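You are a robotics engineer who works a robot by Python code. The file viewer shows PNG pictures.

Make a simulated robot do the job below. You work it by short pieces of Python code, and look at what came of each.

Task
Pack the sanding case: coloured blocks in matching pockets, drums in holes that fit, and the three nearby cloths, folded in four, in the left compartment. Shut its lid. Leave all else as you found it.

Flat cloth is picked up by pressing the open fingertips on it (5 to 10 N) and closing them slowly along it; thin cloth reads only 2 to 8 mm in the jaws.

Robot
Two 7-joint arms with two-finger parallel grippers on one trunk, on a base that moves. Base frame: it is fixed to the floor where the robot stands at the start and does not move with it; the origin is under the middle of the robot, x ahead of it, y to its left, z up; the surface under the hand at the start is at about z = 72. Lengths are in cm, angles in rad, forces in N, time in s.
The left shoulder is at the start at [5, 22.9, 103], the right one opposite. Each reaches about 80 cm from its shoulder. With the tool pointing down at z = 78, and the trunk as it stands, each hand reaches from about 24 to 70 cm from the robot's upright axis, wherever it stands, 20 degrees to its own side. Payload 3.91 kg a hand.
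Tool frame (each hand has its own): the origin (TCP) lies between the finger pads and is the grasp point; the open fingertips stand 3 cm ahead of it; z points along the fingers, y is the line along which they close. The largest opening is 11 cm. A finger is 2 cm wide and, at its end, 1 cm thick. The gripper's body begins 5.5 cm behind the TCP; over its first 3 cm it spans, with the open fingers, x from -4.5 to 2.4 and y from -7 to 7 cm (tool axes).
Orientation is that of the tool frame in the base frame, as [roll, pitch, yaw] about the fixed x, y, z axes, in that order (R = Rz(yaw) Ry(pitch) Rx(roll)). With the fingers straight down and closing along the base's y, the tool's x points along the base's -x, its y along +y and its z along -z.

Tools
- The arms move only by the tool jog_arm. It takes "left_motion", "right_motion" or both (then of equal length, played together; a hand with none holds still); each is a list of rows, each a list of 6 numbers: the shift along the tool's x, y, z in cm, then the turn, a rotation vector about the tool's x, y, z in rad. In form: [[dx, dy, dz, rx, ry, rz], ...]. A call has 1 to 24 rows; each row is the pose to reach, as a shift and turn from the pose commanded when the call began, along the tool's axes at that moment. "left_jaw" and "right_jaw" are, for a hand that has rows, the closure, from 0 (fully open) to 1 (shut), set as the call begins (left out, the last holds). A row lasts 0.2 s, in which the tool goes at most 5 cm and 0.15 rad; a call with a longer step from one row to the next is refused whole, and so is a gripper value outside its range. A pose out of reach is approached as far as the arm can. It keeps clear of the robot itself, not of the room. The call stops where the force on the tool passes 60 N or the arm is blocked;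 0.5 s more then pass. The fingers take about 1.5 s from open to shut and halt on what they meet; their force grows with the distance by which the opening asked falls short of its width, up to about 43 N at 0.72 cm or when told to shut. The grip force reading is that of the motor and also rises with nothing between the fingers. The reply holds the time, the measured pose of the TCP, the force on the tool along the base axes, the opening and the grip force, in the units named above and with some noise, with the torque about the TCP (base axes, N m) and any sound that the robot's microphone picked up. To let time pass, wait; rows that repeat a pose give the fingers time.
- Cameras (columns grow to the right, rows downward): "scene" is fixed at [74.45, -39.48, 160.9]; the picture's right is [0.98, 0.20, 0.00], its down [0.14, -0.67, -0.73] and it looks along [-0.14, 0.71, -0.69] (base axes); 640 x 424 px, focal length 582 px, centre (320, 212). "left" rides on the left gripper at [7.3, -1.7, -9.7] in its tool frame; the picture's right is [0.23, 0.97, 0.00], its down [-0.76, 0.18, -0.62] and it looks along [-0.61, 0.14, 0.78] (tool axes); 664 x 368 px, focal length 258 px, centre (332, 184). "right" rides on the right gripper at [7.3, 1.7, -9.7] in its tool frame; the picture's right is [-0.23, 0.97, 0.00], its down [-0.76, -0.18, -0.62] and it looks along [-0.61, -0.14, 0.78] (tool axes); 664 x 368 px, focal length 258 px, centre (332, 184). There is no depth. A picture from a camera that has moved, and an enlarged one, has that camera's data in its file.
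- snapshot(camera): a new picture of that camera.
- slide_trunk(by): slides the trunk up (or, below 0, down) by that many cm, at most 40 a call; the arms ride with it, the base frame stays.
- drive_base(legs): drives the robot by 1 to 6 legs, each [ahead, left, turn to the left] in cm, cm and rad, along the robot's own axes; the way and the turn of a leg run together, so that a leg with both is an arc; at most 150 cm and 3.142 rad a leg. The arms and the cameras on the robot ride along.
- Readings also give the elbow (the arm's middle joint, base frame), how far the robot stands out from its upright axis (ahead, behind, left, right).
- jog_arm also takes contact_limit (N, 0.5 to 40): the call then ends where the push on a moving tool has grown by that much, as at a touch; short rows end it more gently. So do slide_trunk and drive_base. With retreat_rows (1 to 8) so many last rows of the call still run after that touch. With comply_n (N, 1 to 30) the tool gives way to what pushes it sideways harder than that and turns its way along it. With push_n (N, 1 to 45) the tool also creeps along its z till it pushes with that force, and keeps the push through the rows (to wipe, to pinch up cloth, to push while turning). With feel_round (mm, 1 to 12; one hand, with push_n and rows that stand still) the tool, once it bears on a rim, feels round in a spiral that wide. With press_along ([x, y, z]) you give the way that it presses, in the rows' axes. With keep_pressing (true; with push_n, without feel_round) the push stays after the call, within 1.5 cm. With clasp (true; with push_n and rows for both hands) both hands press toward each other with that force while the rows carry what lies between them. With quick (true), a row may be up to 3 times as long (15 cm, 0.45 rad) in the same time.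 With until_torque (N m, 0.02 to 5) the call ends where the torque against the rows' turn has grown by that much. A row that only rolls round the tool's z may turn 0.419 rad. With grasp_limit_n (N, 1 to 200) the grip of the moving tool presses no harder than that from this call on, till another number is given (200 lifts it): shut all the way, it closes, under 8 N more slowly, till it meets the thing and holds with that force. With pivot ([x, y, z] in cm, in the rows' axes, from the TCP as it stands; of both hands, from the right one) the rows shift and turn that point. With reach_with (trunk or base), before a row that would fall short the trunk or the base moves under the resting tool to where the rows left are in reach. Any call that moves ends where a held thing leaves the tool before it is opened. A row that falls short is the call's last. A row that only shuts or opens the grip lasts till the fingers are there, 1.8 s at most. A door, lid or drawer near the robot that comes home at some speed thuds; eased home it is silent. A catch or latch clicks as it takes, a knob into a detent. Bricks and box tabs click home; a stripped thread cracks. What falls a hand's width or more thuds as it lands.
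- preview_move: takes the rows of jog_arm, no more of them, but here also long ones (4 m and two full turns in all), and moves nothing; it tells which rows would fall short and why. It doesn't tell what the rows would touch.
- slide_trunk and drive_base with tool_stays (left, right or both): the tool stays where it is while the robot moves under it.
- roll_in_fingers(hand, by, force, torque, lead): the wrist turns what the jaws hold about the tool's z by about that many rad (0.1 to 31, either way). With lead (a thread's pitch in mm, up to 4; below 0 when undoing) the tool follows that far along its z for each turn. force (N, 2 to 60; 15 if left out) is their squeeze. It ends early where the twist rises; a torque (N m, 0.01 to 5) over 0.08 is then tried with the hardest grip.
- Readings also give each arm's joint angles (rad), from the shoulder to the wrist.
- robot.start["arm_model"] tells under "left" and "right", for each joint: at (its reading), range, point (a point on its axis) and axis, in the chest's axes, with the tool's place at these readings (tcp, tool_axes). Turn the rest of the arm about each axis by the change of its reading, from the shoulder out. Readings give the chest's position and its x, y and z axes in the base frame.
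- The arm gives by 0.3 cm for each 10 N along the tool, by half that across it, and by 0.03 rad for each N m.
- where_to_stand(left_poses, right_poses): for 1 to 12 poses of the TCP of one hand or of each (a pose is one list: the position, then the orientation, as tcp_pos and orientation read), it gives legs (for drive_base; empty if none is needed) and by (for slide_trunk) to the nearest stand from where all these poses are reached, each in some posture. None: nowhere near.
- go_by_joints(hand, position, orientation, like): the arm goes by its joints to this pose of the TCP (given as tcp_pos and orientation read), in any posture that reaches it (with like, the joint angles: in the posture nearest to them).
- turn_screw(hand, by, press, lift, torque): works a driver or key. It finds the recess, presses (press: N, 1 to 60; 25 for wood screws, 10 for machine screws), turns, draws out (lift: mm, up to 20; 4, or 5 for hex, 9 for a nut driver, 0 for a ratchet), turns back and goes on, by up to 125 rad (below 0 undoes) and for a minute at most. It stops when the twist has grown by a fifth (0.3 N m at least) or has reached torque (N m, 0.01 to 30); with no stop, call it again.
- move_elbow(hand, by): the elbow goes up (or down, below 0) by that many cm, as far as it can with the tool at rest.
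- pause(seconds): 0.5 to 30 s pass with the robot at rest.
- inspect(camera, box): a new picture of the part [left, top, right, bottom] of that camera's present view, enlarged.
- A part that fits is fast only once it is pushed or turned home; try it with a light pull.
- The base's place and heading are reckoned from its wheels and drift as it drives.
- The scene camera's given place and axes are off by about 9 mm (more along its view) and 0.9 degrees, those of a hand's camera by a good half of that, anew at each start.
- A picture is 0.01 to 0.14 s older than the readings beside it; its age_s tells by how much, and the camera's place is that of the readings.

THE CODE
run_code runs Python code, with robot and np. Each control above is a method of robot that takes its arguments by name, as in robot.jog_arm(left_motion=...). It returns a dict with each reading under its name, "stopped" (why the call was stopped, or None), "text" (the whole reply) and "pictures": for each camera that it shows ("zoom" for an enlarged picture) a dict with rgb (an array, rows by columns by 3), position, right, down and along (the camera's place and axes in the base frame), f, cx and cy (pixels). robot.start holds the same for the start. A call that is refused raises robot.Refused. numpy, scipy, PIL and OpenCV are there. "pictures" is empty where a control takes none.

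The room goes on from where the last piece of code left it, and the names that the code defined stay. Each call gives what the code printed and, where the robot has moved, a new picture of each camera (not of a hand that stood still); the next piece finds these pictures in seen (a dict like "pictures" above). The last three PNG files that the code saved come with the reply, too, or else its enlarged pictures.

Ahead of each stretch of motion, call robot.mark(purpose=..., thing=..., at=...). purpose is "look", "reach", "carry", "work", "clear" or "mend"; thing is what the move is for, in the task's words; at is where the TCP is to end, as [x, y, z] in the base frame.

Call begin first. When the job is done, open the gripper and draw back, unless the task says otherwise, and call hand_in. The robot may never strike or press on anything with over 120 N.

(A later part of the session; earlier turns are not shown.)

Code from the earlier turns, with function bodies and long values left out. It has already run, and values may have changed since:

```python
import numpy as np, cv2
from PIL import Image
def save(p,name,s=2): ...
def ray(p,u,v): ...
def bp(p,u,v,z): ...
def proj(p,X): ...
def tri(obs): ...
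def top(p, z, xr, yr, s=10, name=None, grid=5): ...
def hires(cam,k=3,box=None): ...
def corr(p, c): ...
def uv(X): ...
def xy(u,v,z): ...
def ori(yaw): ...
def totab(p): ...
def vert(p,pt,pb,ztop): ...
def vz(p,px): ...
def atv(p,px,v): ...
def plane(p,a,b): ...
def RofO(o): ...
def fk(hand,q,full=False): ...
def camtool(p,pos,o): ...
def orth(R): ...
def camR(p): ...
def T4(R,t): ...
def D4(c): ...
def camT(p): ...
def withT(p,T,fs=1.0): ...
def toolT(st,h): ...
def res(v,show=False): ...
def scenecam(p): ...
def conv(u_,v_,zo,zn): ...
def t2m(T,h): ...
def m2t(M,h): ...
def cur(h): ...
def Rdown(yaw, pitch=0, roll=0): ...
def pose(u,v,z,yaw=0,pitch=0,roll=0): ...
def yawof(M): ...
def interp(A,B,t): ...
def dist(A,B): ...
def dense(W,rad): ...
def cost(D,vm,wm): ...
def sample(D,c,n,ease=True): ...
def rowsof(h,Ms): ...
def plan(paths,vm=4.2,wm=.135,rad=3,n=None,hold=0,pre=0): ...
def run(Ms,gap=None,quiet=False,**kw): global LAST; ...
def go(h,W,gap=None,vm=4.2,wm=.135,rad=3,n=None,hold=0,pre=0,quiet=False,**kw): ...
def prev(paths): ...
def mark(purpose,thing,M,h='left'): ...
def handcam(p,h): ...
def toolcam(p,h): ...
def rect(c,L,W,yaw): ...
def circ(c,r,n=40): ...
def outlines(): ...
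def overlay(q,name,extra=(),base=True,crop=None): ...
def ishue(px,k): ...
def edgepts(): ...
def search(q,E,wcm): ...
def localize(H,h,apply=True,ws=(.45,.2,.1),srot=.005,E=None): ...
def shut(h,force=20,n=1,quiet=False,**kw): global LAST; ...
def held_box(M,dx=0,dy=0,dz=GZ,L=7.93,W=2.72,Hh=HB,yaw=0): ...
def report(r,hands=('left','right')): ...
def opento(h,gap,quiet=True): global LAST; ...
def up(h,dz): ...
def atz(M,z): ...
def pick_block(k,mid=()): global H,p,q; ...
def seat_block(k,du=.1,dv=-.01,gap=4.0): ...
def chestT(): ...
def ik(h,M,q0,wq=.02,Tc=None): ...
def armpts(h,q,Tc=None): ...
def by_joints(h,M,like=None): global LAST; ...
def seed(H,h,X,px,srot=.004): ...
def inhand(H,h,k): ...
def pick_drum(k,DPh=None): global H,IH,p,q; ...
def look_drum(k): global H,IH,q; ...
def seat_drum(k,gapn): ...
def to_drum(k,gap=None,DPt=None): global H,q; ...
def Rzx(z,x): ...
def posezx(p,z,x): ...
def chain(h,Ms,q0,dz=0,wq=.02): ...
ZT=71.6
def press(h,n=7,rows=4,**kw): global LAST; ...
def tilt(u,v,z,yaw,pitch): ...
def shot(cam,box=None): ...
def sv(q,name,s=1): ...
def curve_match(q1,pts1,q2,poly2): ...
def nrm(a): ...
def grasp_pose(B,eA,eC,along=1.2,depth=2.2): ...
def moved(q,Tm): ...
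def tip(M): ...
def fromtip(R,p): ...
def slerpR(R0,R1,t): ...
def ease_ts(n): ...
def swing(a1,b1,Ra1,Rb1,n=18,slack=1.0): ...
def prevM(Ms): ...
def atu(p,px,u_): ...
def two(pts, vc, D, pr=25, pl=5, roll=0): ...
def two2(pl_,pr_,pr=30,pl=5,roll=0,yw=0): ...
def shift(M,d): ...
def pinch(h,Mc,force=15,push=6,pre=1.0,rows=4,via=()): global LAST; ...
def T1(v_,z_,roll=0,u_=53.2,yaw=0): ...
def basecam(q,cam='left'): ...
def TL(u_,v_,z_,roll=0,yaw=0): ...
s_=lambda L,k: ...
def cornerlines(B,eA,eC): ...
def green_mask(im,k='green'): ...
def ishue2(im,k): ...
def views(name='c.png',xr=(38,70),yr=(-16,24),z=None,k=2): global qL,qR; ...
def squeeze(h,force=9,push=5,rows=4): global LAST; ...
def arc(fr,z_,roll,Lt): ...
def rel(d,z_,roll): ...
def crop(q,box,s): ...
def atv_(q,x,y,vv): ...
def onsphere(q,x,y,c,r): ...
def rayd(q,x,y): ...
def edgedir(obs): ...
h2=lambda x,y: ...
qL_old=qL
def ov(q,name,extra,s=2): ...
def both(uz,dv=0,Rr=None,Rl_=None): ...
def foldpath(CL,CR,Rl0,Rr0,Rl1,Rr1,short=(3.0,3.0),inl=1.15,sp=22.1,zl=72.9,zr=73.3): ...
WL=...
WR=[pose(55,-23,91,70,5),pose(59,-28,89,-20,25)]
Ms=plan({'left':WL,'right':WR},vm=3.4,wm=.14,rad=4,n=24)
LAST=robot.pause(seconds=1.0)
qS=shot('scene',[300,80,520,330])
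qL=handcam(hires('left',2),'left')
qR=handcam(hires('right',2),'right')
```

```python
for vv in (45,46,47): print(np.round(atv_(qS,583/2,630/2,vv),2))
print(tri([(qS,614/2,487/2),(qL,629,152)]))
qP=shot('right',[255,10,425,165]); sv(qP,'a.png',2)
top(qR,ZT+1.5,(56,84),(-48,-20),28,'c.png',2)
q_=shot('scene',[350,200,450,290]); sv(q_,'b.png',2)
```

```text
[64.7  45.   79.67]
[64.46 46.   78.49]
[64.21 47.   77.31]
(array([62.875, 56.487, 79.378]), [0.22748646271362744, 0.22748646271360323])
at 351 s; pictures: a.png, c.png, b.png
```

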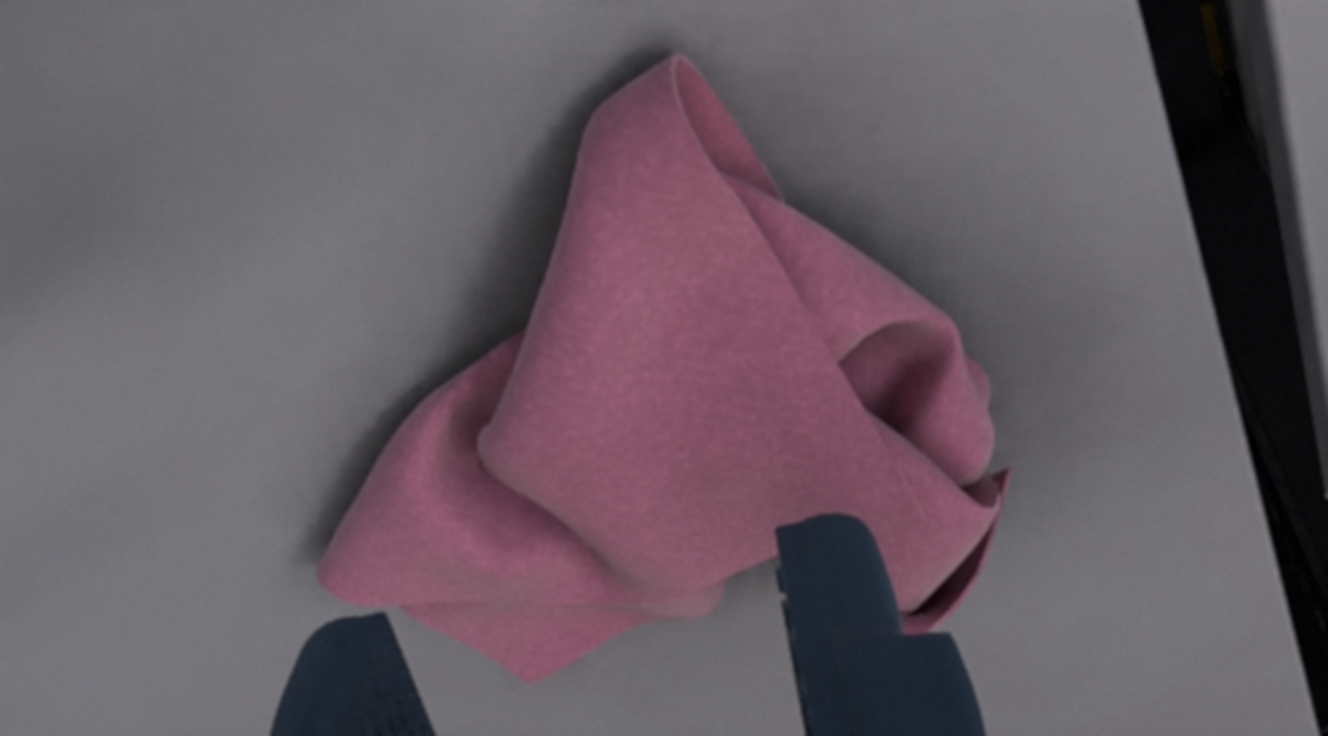

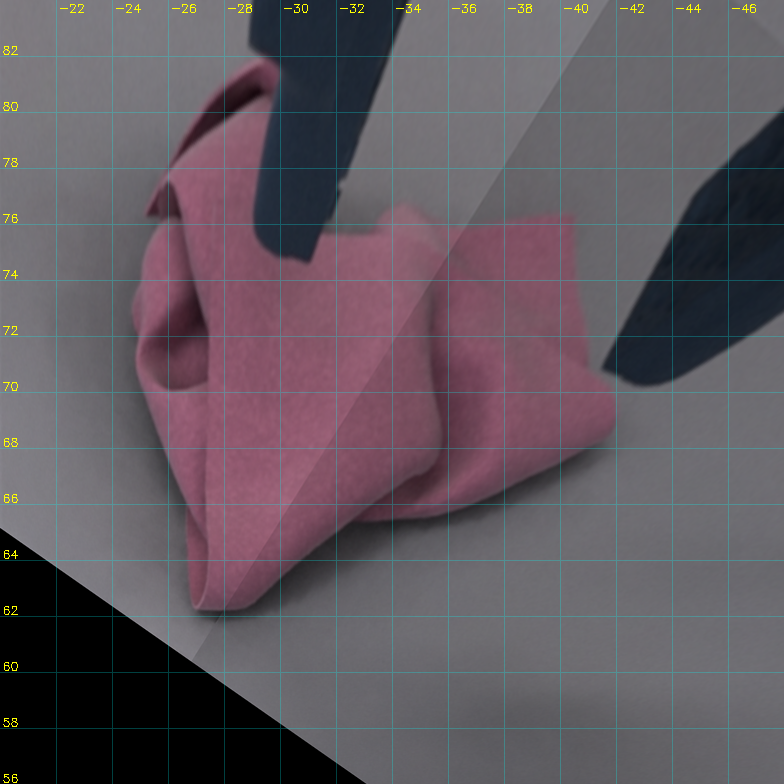

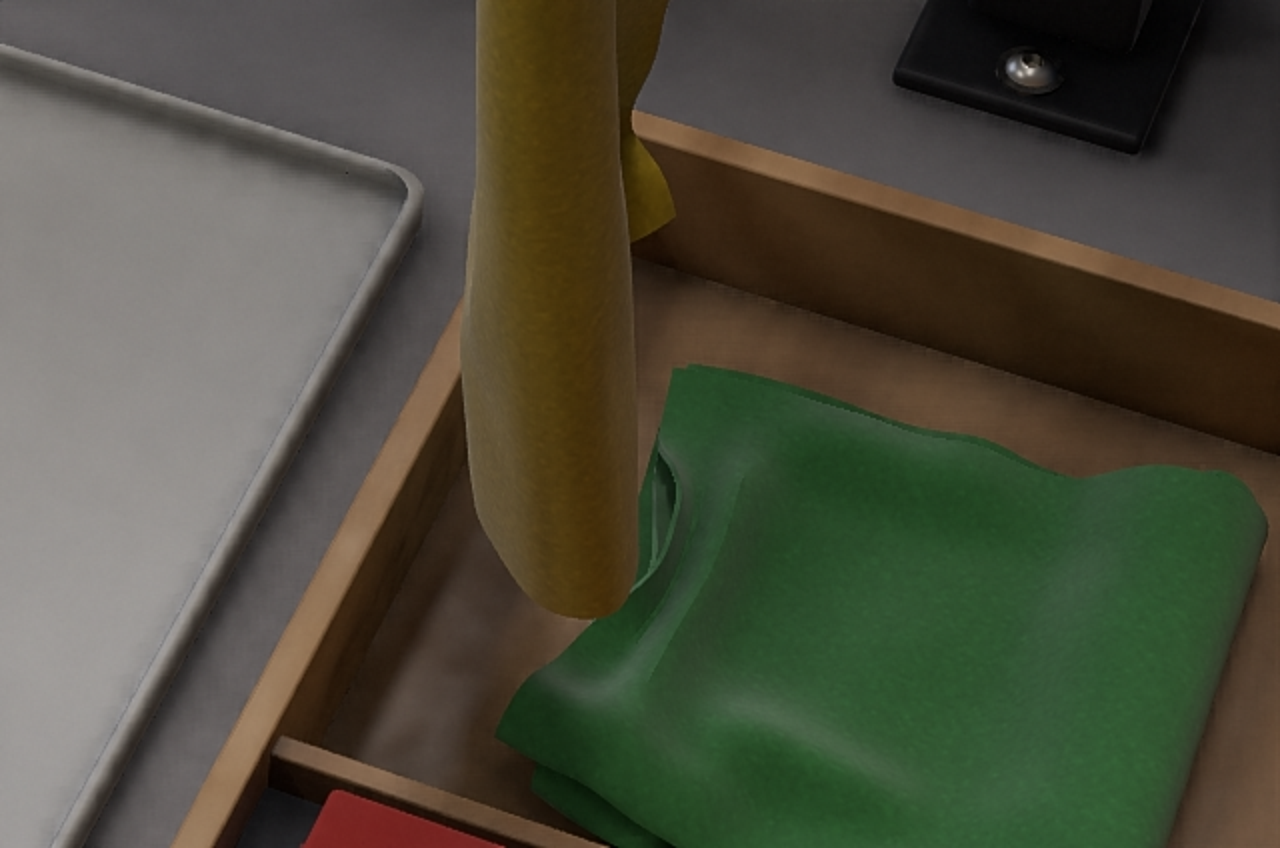

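```python
vv=53.2
W=[TL(61.2,vv,100.2,0,86),TL(63,vv,98.3,0,86),TL(67.7,vv,96.6,-2,87),TL(71.6,vv,94.3,-5,88),TL(75.6,vv,89.6,-10,90),TL(78,vv,85.8,-15,90)]
mark('work','yellow cloth',W[-1],'left')
go('left',W,vm=1.9,wm=.08,rad=1.5)
qS=shot('scene',[340,170,520,320]); sv(qS,'a.png',2)
qL=handcam(hires('left',2),'left'); sv(qL,'b.png')
top(qS,73.4,(56,84),(39,66),24,'c.png',2)
```

```text
left pos [77.24 53.26 88.7 ] yaw 90.1 z [ 0.254 -0.001 -0.967] F [0.5, 0.1, -0.5] gap 0.44 grip 12.2 q [ 1.65  1.1  -1.86  1.02  1.66 -1.15  1.8 ]
   | time_s: 354.8
at 355 s; pictures: scene, left, a.png, b.png, c.png
```

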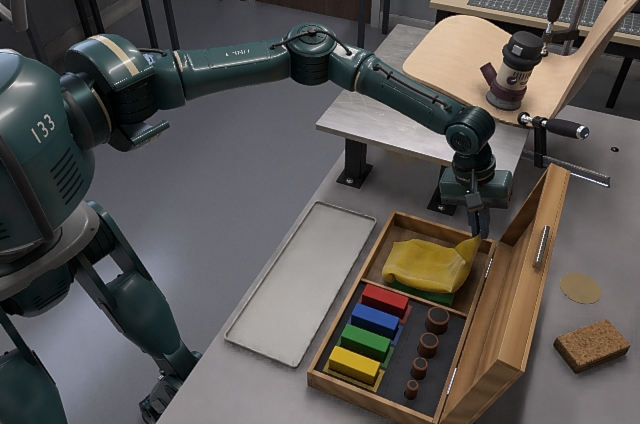

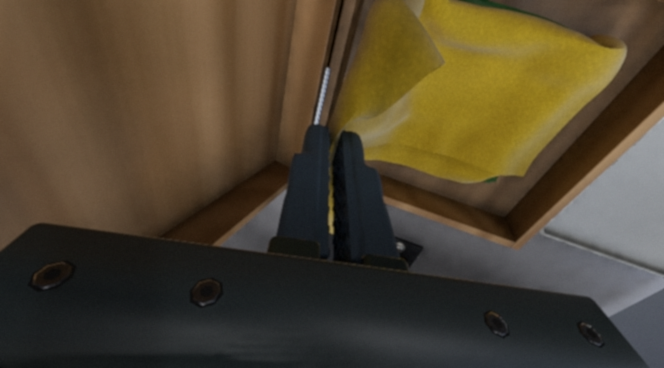

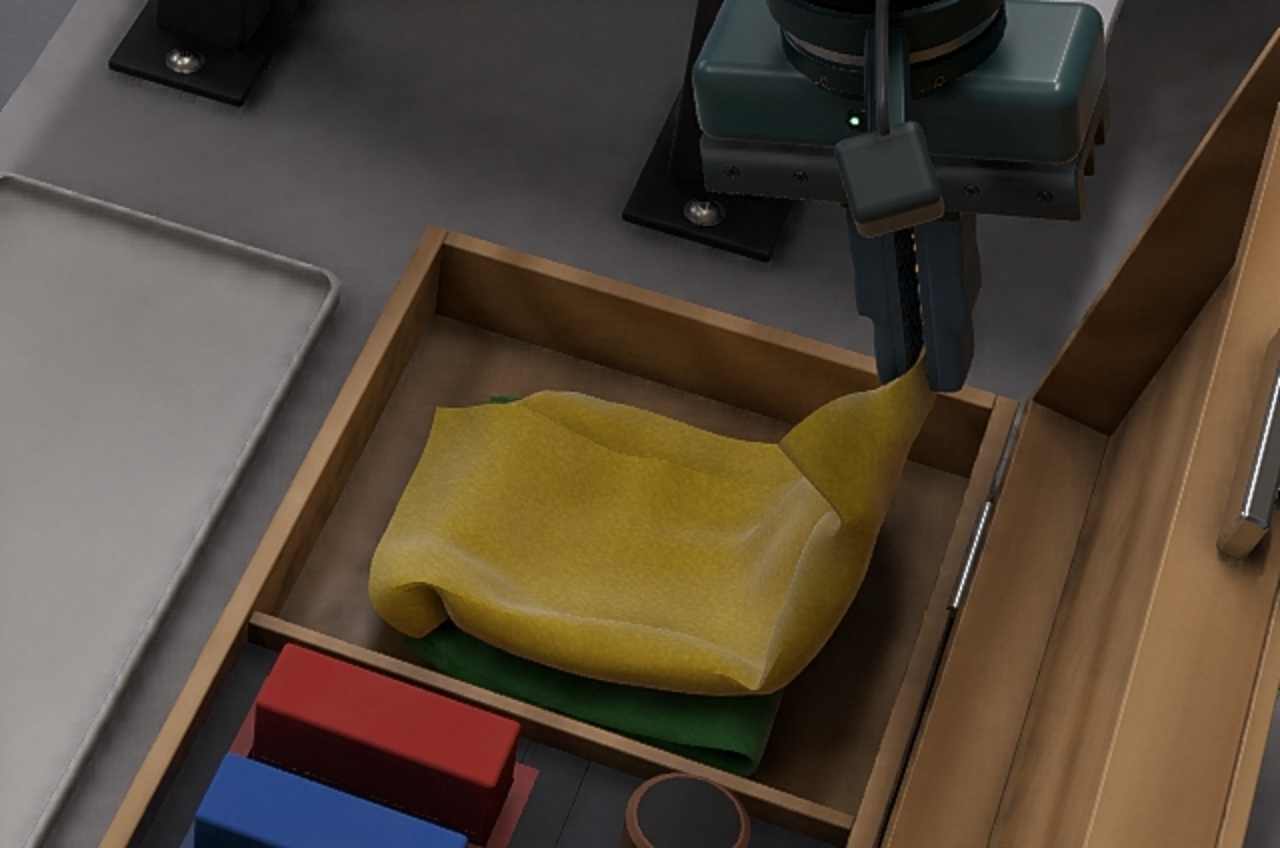

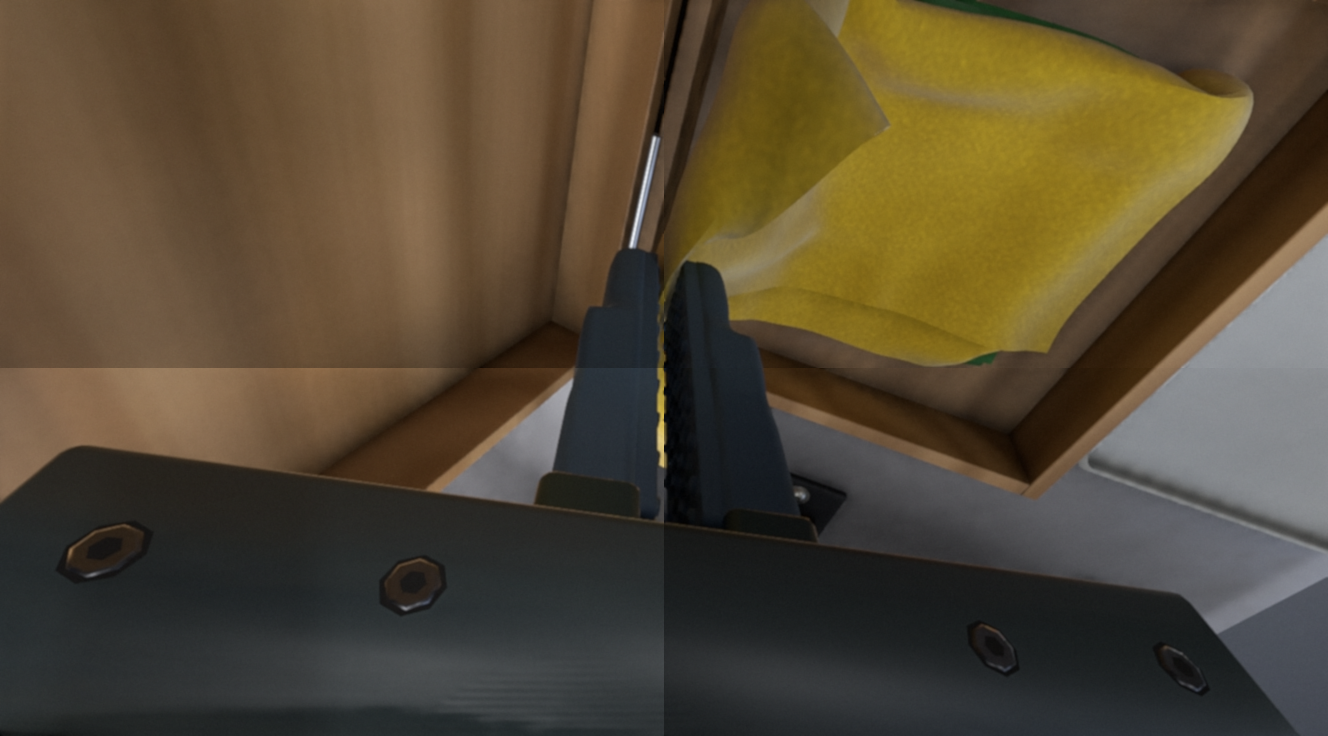

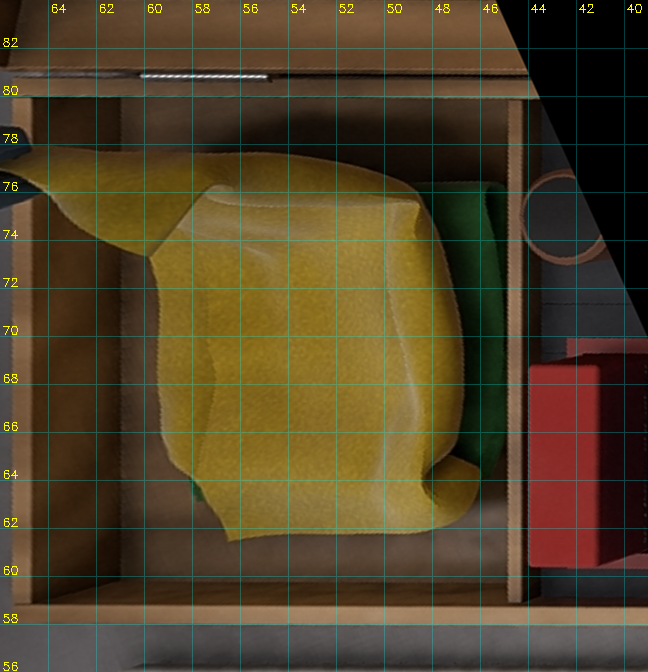

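```python
W=[TL(77.4,53.0,92.3,-11,90),TL(78.3,52.9,86.5,-15,90)]
mark('mend','yellow cloth',W[-1],'left')
go('left',W,vm=1.7,wm=.08,rad=.8)
qS=shot('scene',[340,170,520,320]); sv(qS,'a.png',2)
qL=handcam(hires('left',2),'left'); sv(qL,'b.png')
top(qS,73.4,(56,84),(39,66),24,'c.png',2)
```

```text
left pos [77.44 52.79 89.36] yaw 89.8 z [ 0.265  0.005 -0.964] F [0.6, 0.2, -0.6] gap 0.44 grip 12.8 q [ 1.66  1.1  -1.86  1.03  1.64 -1.16  1.81]
   | time_s: 357.1
at 357 s; pictures: scene, left, a.png, b.png, c.png
```

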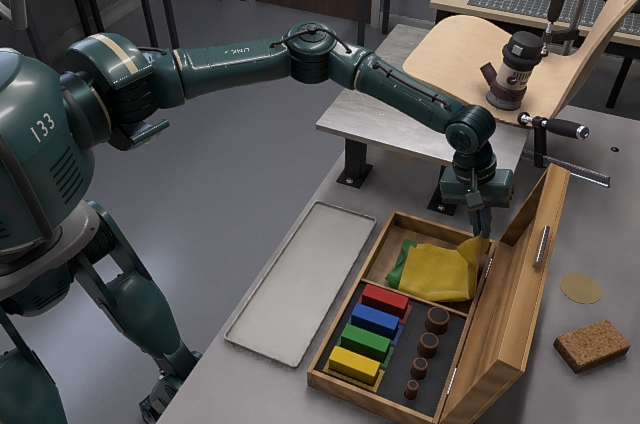

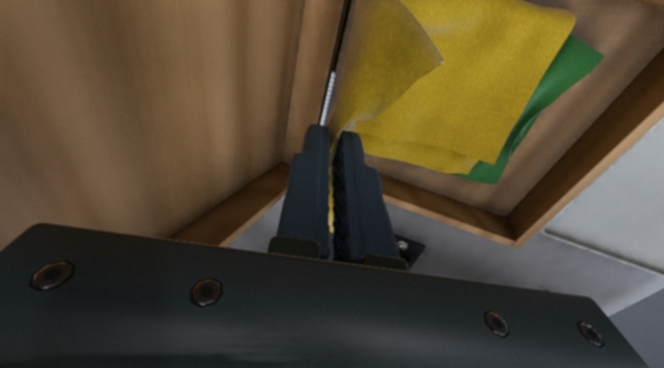

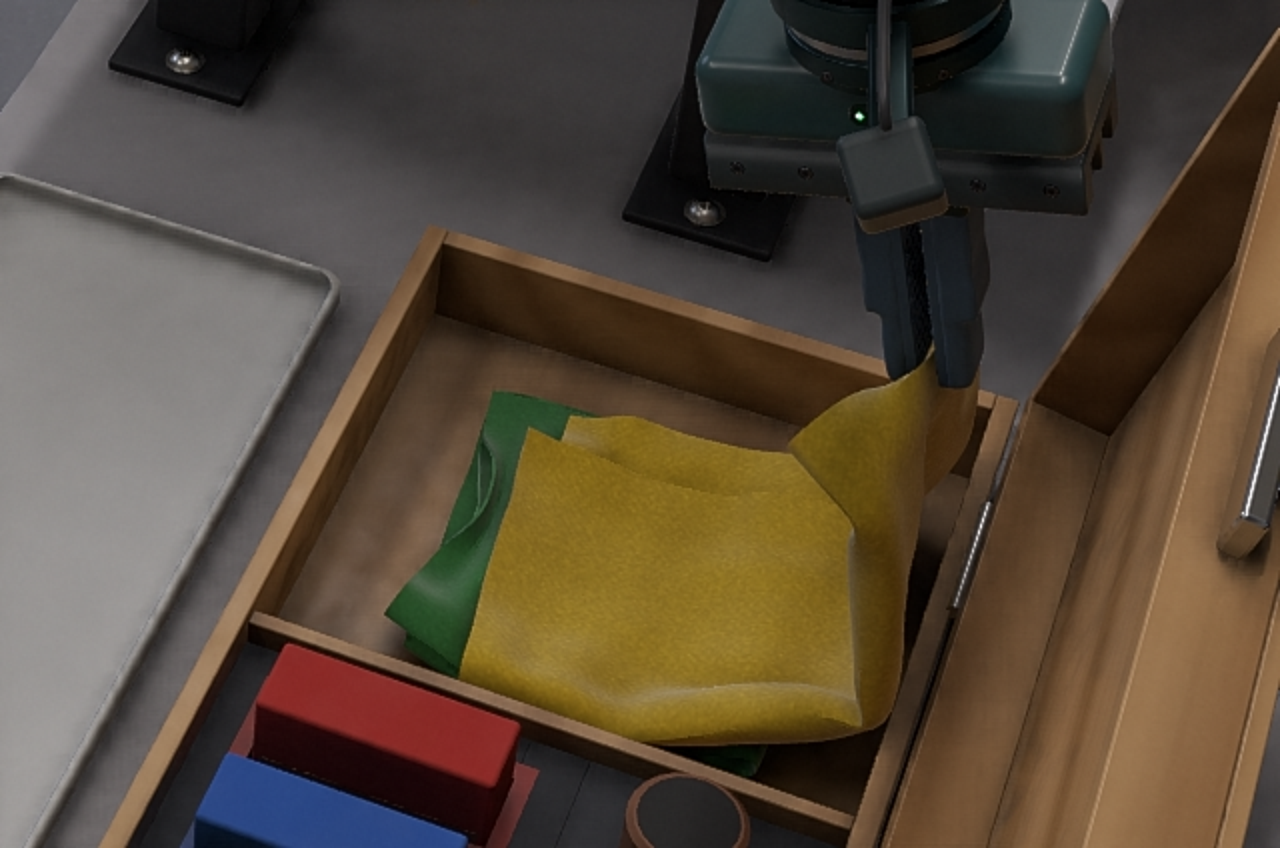

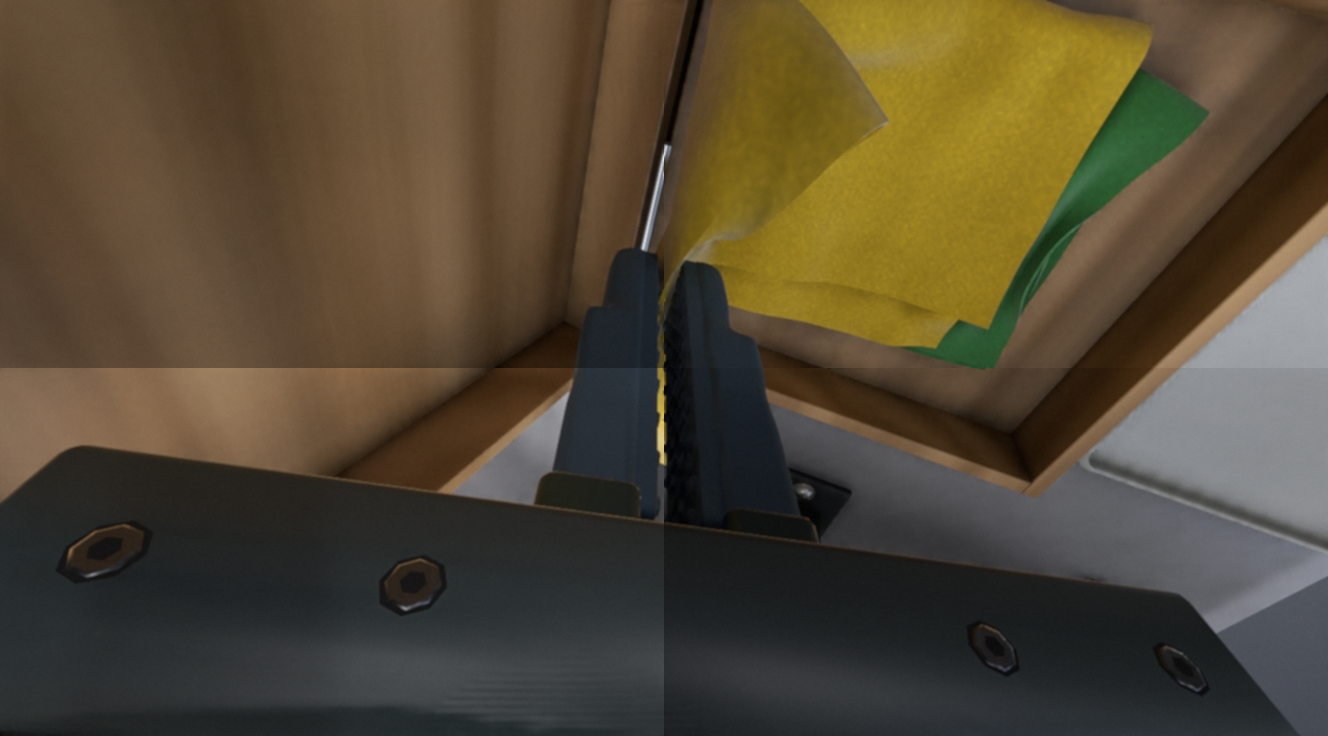

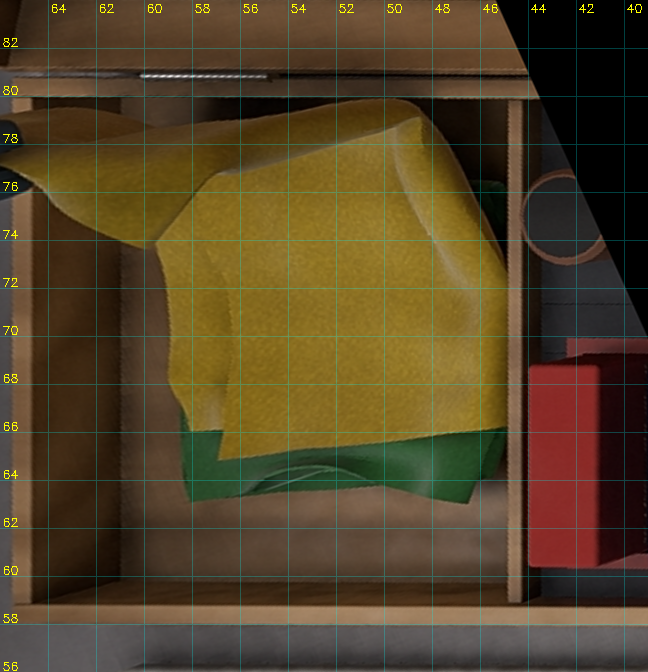

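```python
W=[TL(75.6,52.6,84.6,-17,91),TL(72,52.3,81.7,-20,93),TL(69.3,52.1,78.2,-20,95),TL(67.9,52.0,75.0,-20,95)]
mark('work','yellow cloth',W[-1],'left')
go('left',W,vm=2.2,wm=.08,rad=2.0)
qS=shot('scene',[340,170,520,320]); sv(qS,'a.png',2)
qL=handcam(hires('left',2),'left'); sv(qL,'b.png')
```

```text
left pos [66.92 51.93 77.89] yaw 95.1 z [ 0.337  0.026 -0.941] F [0.4, 0.5, -0.4] gap 0.44 grip 12.1 q [ 1.56  1.36 -2.06  1.58  1.3  -0.81  2.34]
   | time_s: 359.4
at 359 s; pictures: scene, left, a.png, b.png
```

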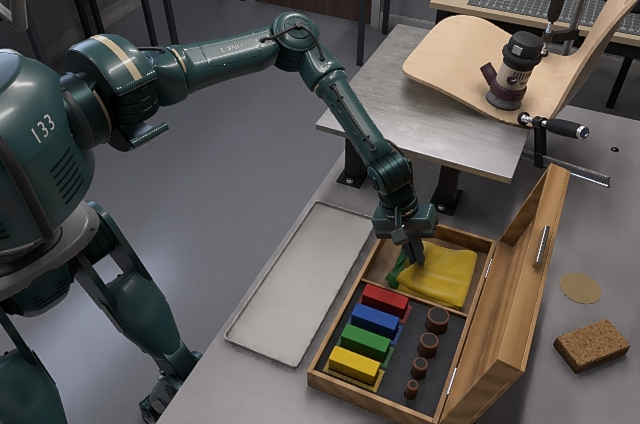

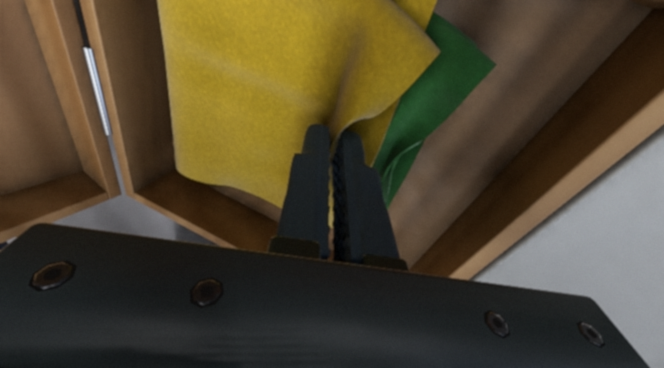

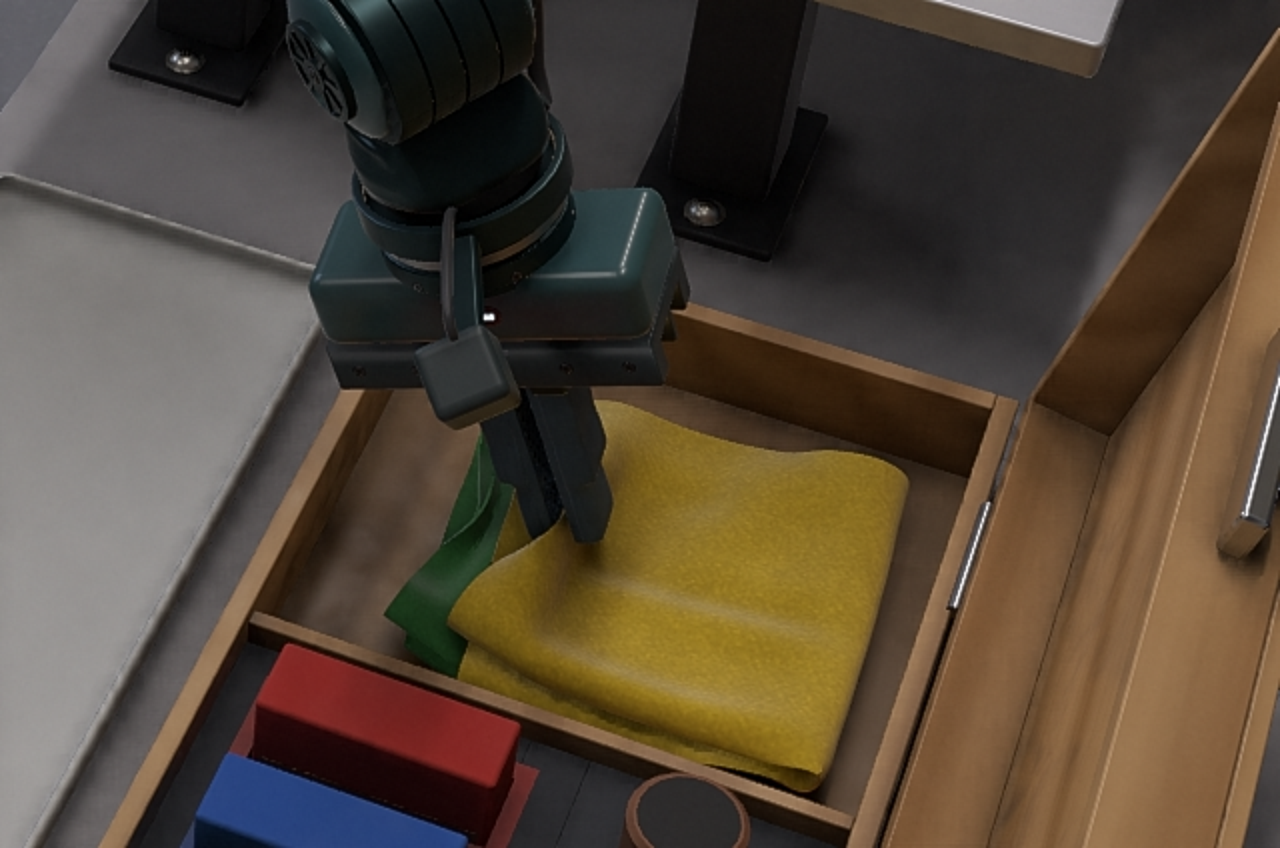

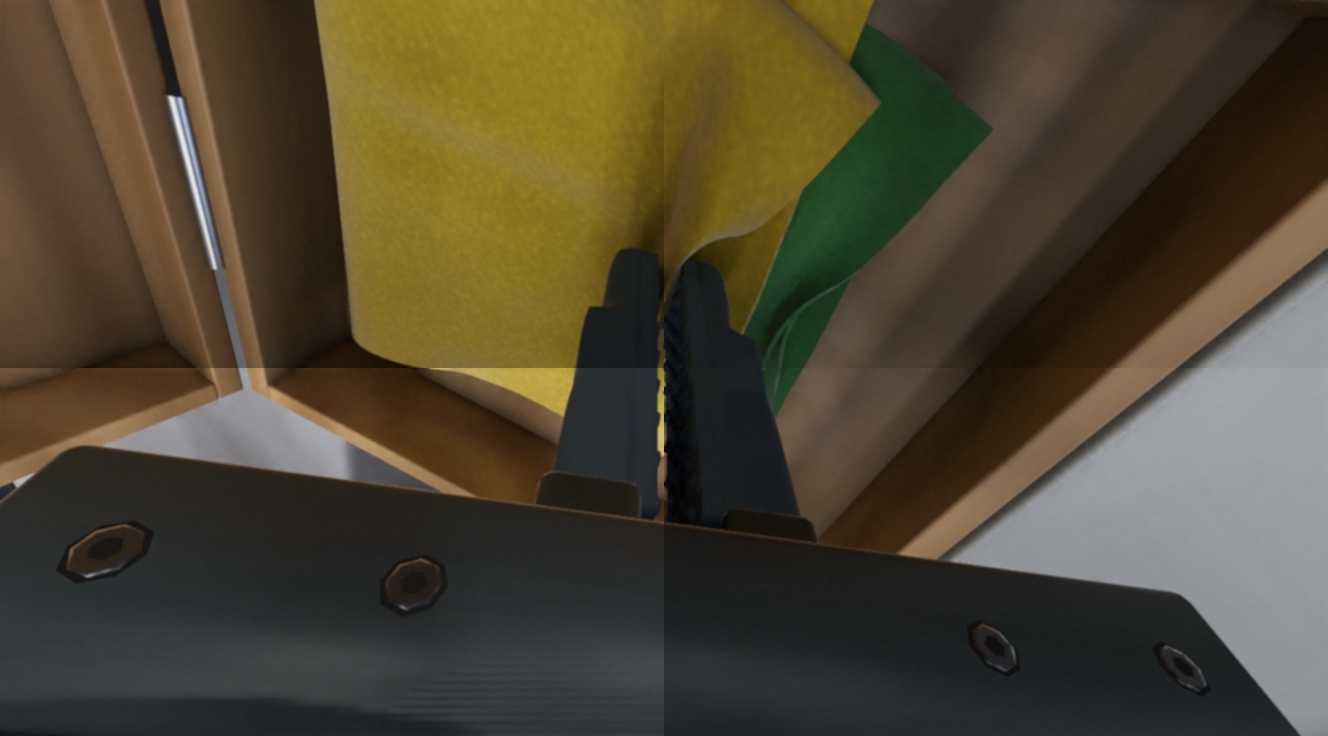

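```python
def release_path(u0,v0,z0,y0):
    L=[(-.1,0,.1,-19,0),(-.3,0,.2,-17,0),(-.6,0,.3,-15,0),(-1.0,0,.5,-14,0),(-1.4,0,1.2,-13,0),(-1.9,0,2.7,-12,0),(-2.4,0,5,-11,-2),(-3,-.2,7.5,-10,-5),(-3.8,-.6,10,-10,-9),(-4.5,-1,11.2,-10,-12)]
    return [TL(u0+a,v0+b,z0+c,r_,y0+y_) for a,b,c,r_,y_ in L]
Wr=release_path(67.9,51.8,75.0,95)
mark('clear','yellow cloth',Wr[-1],'left')
run({'left':Wr},gap={'left':3.6})
qS=shot('scene',[340,170,520,320]); sv(qS,'a.png',2)
qL=handcam(hires('left',2),'left'); sv(qL,'b.png')
top(qL,74.4,(56,84),(39,66),24,'c.png',2)
```

```text
left pos [62.78 50.85 89.13] yaw 83.1 z [ 0.179 -0.02  -0.984] F [0.8, 0.1, -0.5] gap 3.56 grip 0.0 q [ 1.75  1.51 -1.86  1.75  1.48 -1.3   2.01]
   | time_s: 361.7
at 362 s; pictures: scene, left, a.png, b.png, c.png
```

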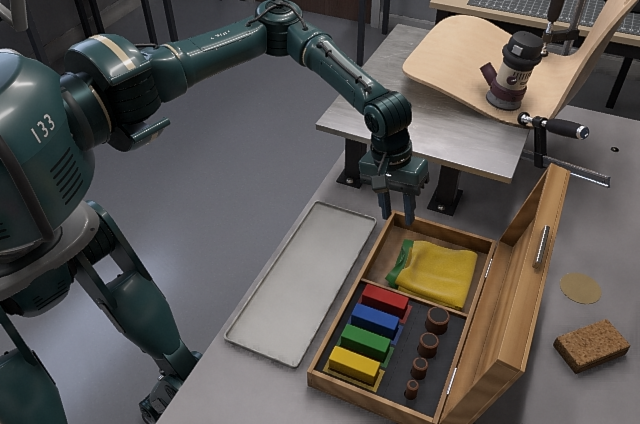

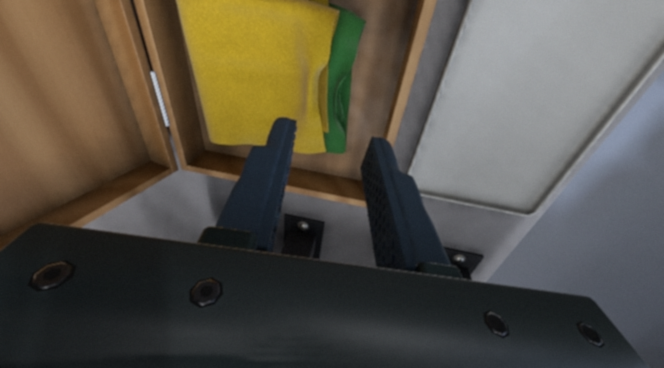

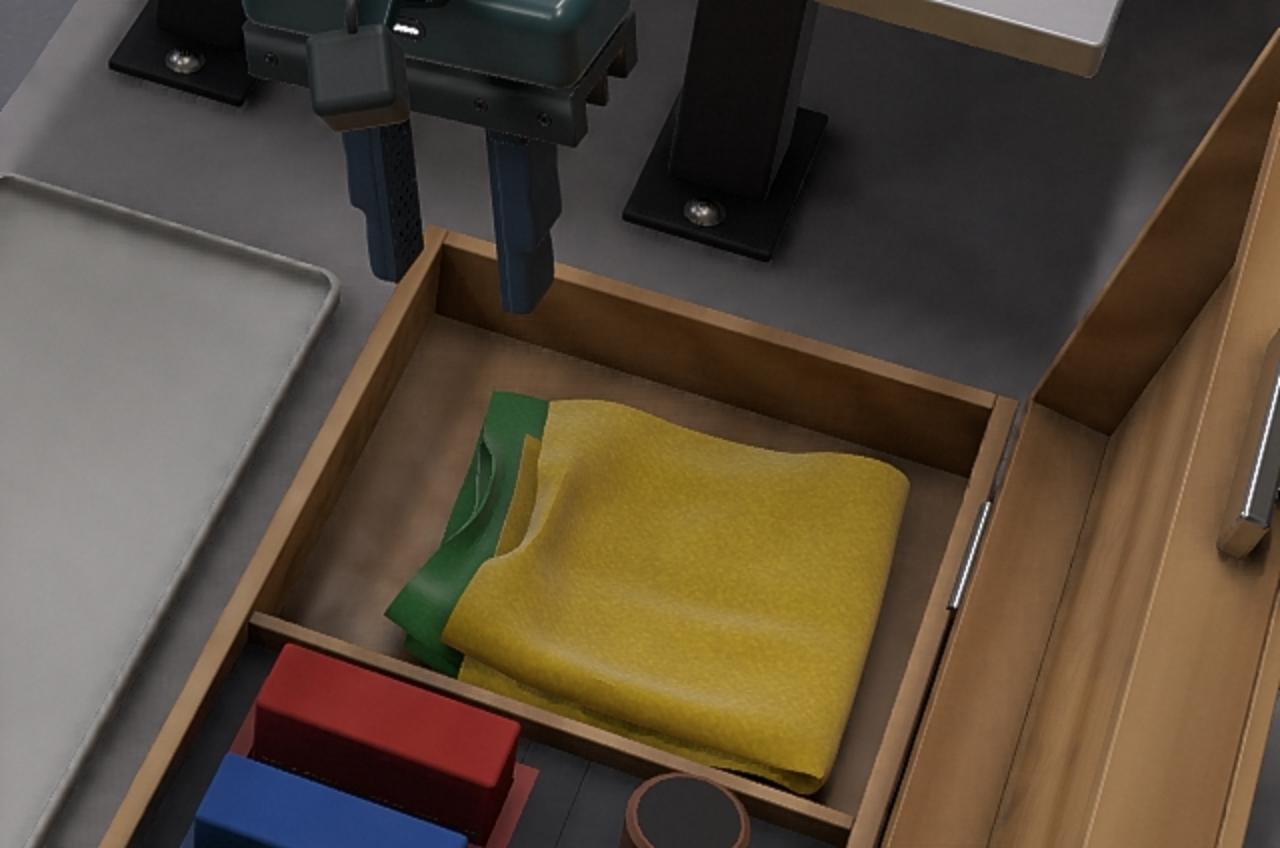

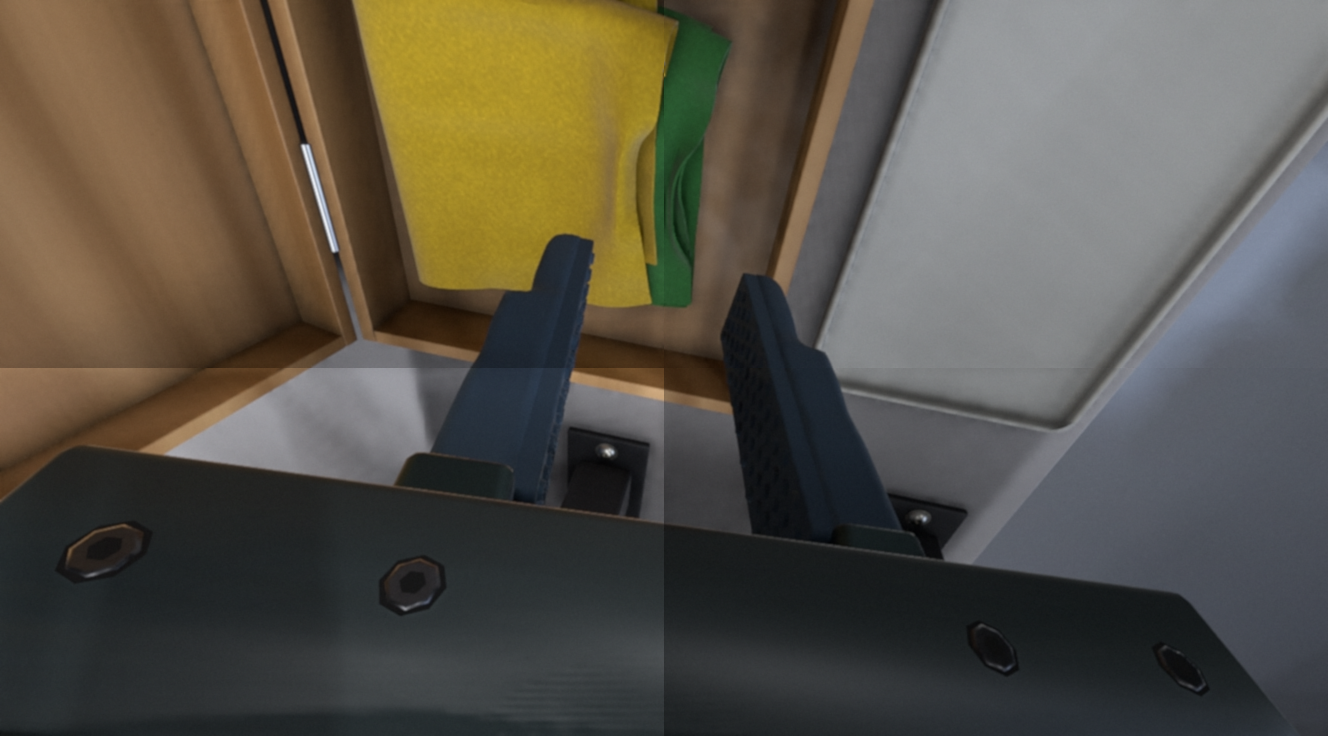

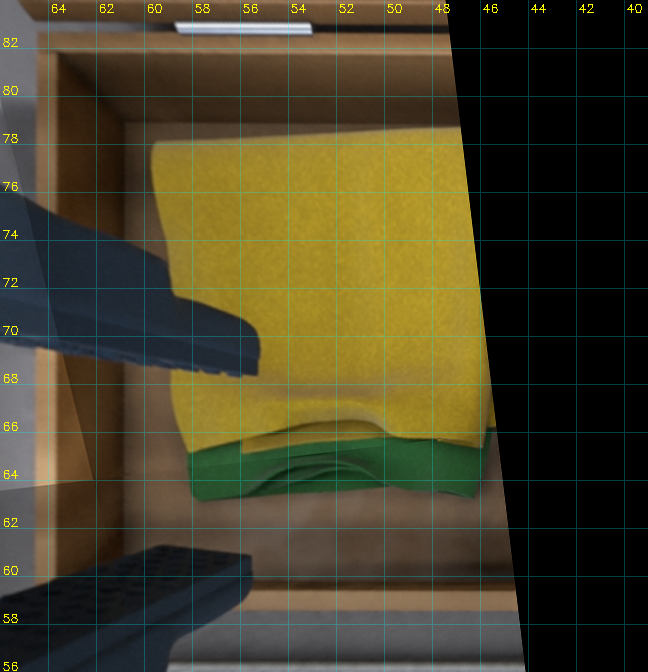

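```python
crop_=np.asarray(qL_old['rgb']).astype(np.uint8)[130:225,375:535]
Image.fromarray(crop_).resize((1280,760),Image.BICUBIC).save('a.png')
for nm,a,b in (('tip',(1035,338),(1010,467)),('kink',(1000,385),(997,503)),('far',(1018,415),(920,630)),('loop',(777,310),(678,55)),('corner2',(1008,322),(988,380))):
    print(nm,tri([(qL_old,a[0]/2,a[1]/2),(qP,b[0]/2,b[1]/2)]))
q_=shot('right',[375,75,430,150]); sv(q_,'b.png',2)
```

```text
tip (array([ 76.396, -25.172,  72.782]), [0.17301920682849667, 0.17301920682844946])
kink (array([ 74.737, -25.533,  75.406]), [0.1571825355115429, 0.15718253551153188])
far (array([ 77.251, -28.589,  75.972]), [0.08819945406481587, 0.08819945406483475])
loop (array([ 62.157, -26.885,  73.553]), [0.11469215605106546, 0.11469215605105651])
corner2 (array([ 74.417, -24.871,  72.076]), [0.19386468964517176, 0.19386468964516138])
at 362 s; pictures: a.png, b.png
```

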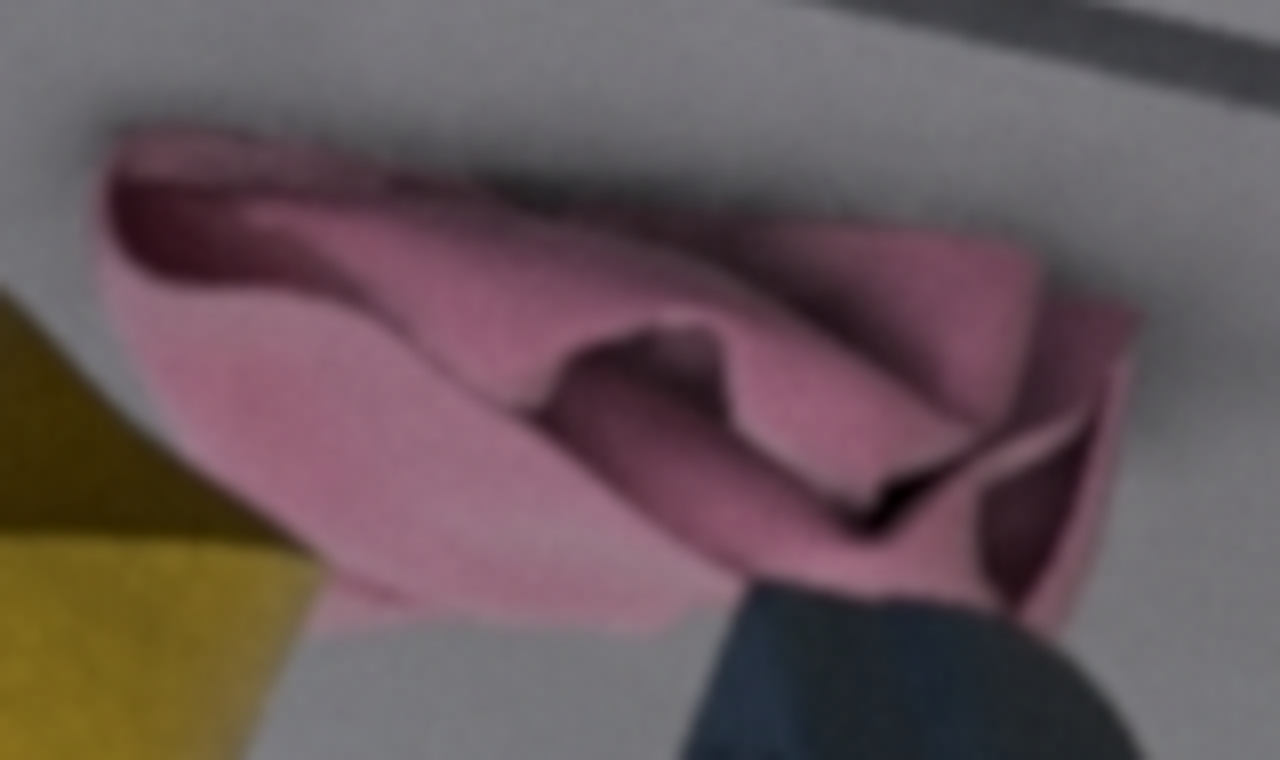

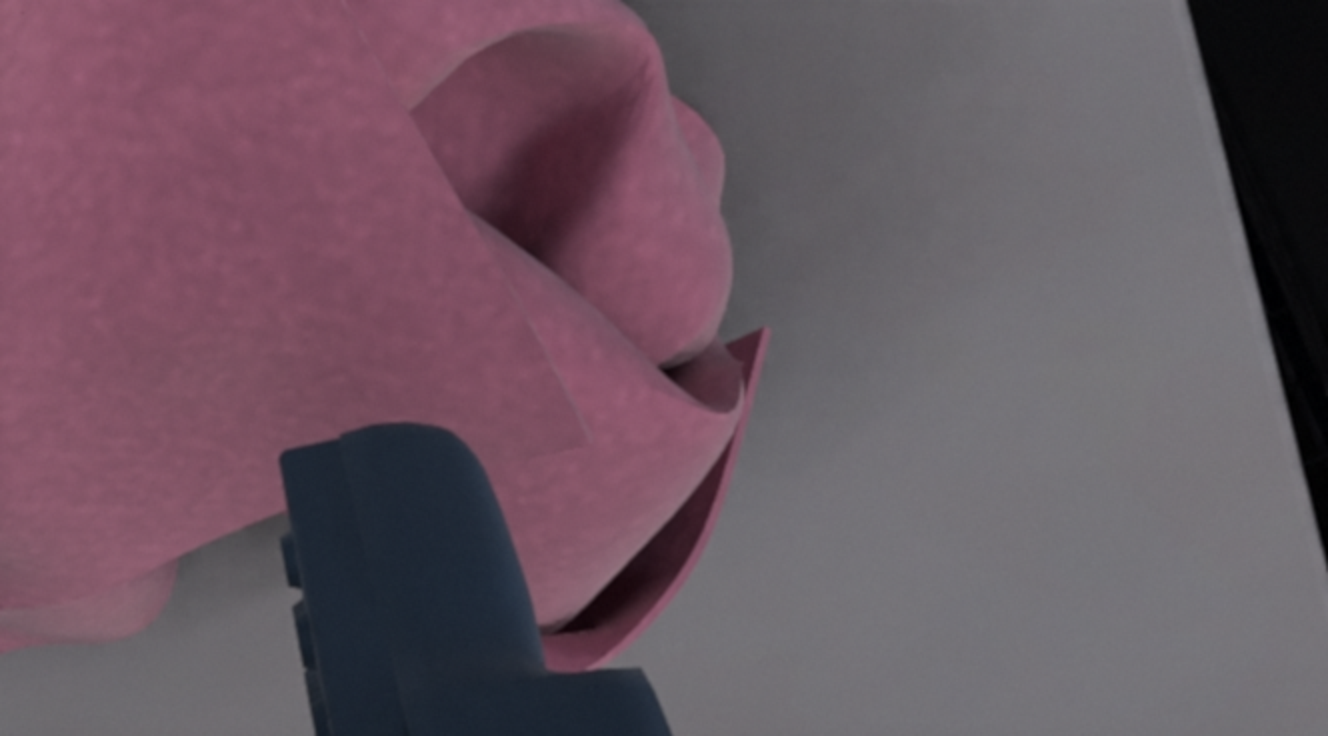

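```python
Mc=fromtip(Rdown(97,0,-20),[63.25,-28.1,72.75])
WR=[pose(60.5,-28,85,45,8,-10),shift(Mc,[-.6,0,3.0])]
WL=[pose(59,45,94,30,10),pose(55,37,96,-35,25),pose(54,29,96,-90,45)]
chain('right',WR+[Mc],LAST['right_joint angles'])
Ms=plan({'right':WR,'left':WL},vm=3.8,wm=.145,rad=4,n=24)
prevM(Ms)
mark('reach','pink cloth',Mc,'right')
run(Ms,gap={'right':3.1,'left':3.6})
qR=shot('right',[200,0,480,170]); 
fing=lambda M,g:[np.array([tip(M)+M[:3,1]*s*g/2+M[:3,0]*a for a in (-1,1)]) for s in (-1,1)]
ov(qR,'a.png',fing(Mc,3.1))
qRf=handcam(hires('right',2),'right'); top(qRf,73.3,(56,72),(-36,-22),50,'b.png',1)
```

```text
[ 60. -28.  85.] q [ 1.39  0.6  -1.49  1.07  1.39 -1.26 -0.61] err 0.00 elbow [ 26. -30. 106.]
   [ 62. -28.  79.] q [ 1.26  0.59 -1.49  0.99  1.42 -1.   -1.61] err 0.00 elbow [ 25. -30. 103.]
   [ 62. -28.  76.] q [ 1.22  0.53 -1.49  0.87  1.44 -0.95 -1.67] err 0.00 elbow [ 26. -28. 102.]
every row is in reach
right pos [ 61.67 -28.25  78.55] yaw 96.9 z [ 0.337  0.043 -0.941] F [-0.7, 0.7, -0.6] gap 3.51 grip 0.0 q [ 1.29  0.59 -1.56  0.98  1.47 -0.98 -1.61]
left pos [54.05 29.   96.03] yaw -90.1 z [-0.005 -0.707 -0.707] F [-1.2, -0.4, -0.5] gap 3.56 grip 0.1 q [ 1.8   1.46 -1.88  2.05  2.16 -0.94 -0.9 ]
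   | time_s: 367.5
at 367 s; pictures: scene, right, left, a.png, b.png
```

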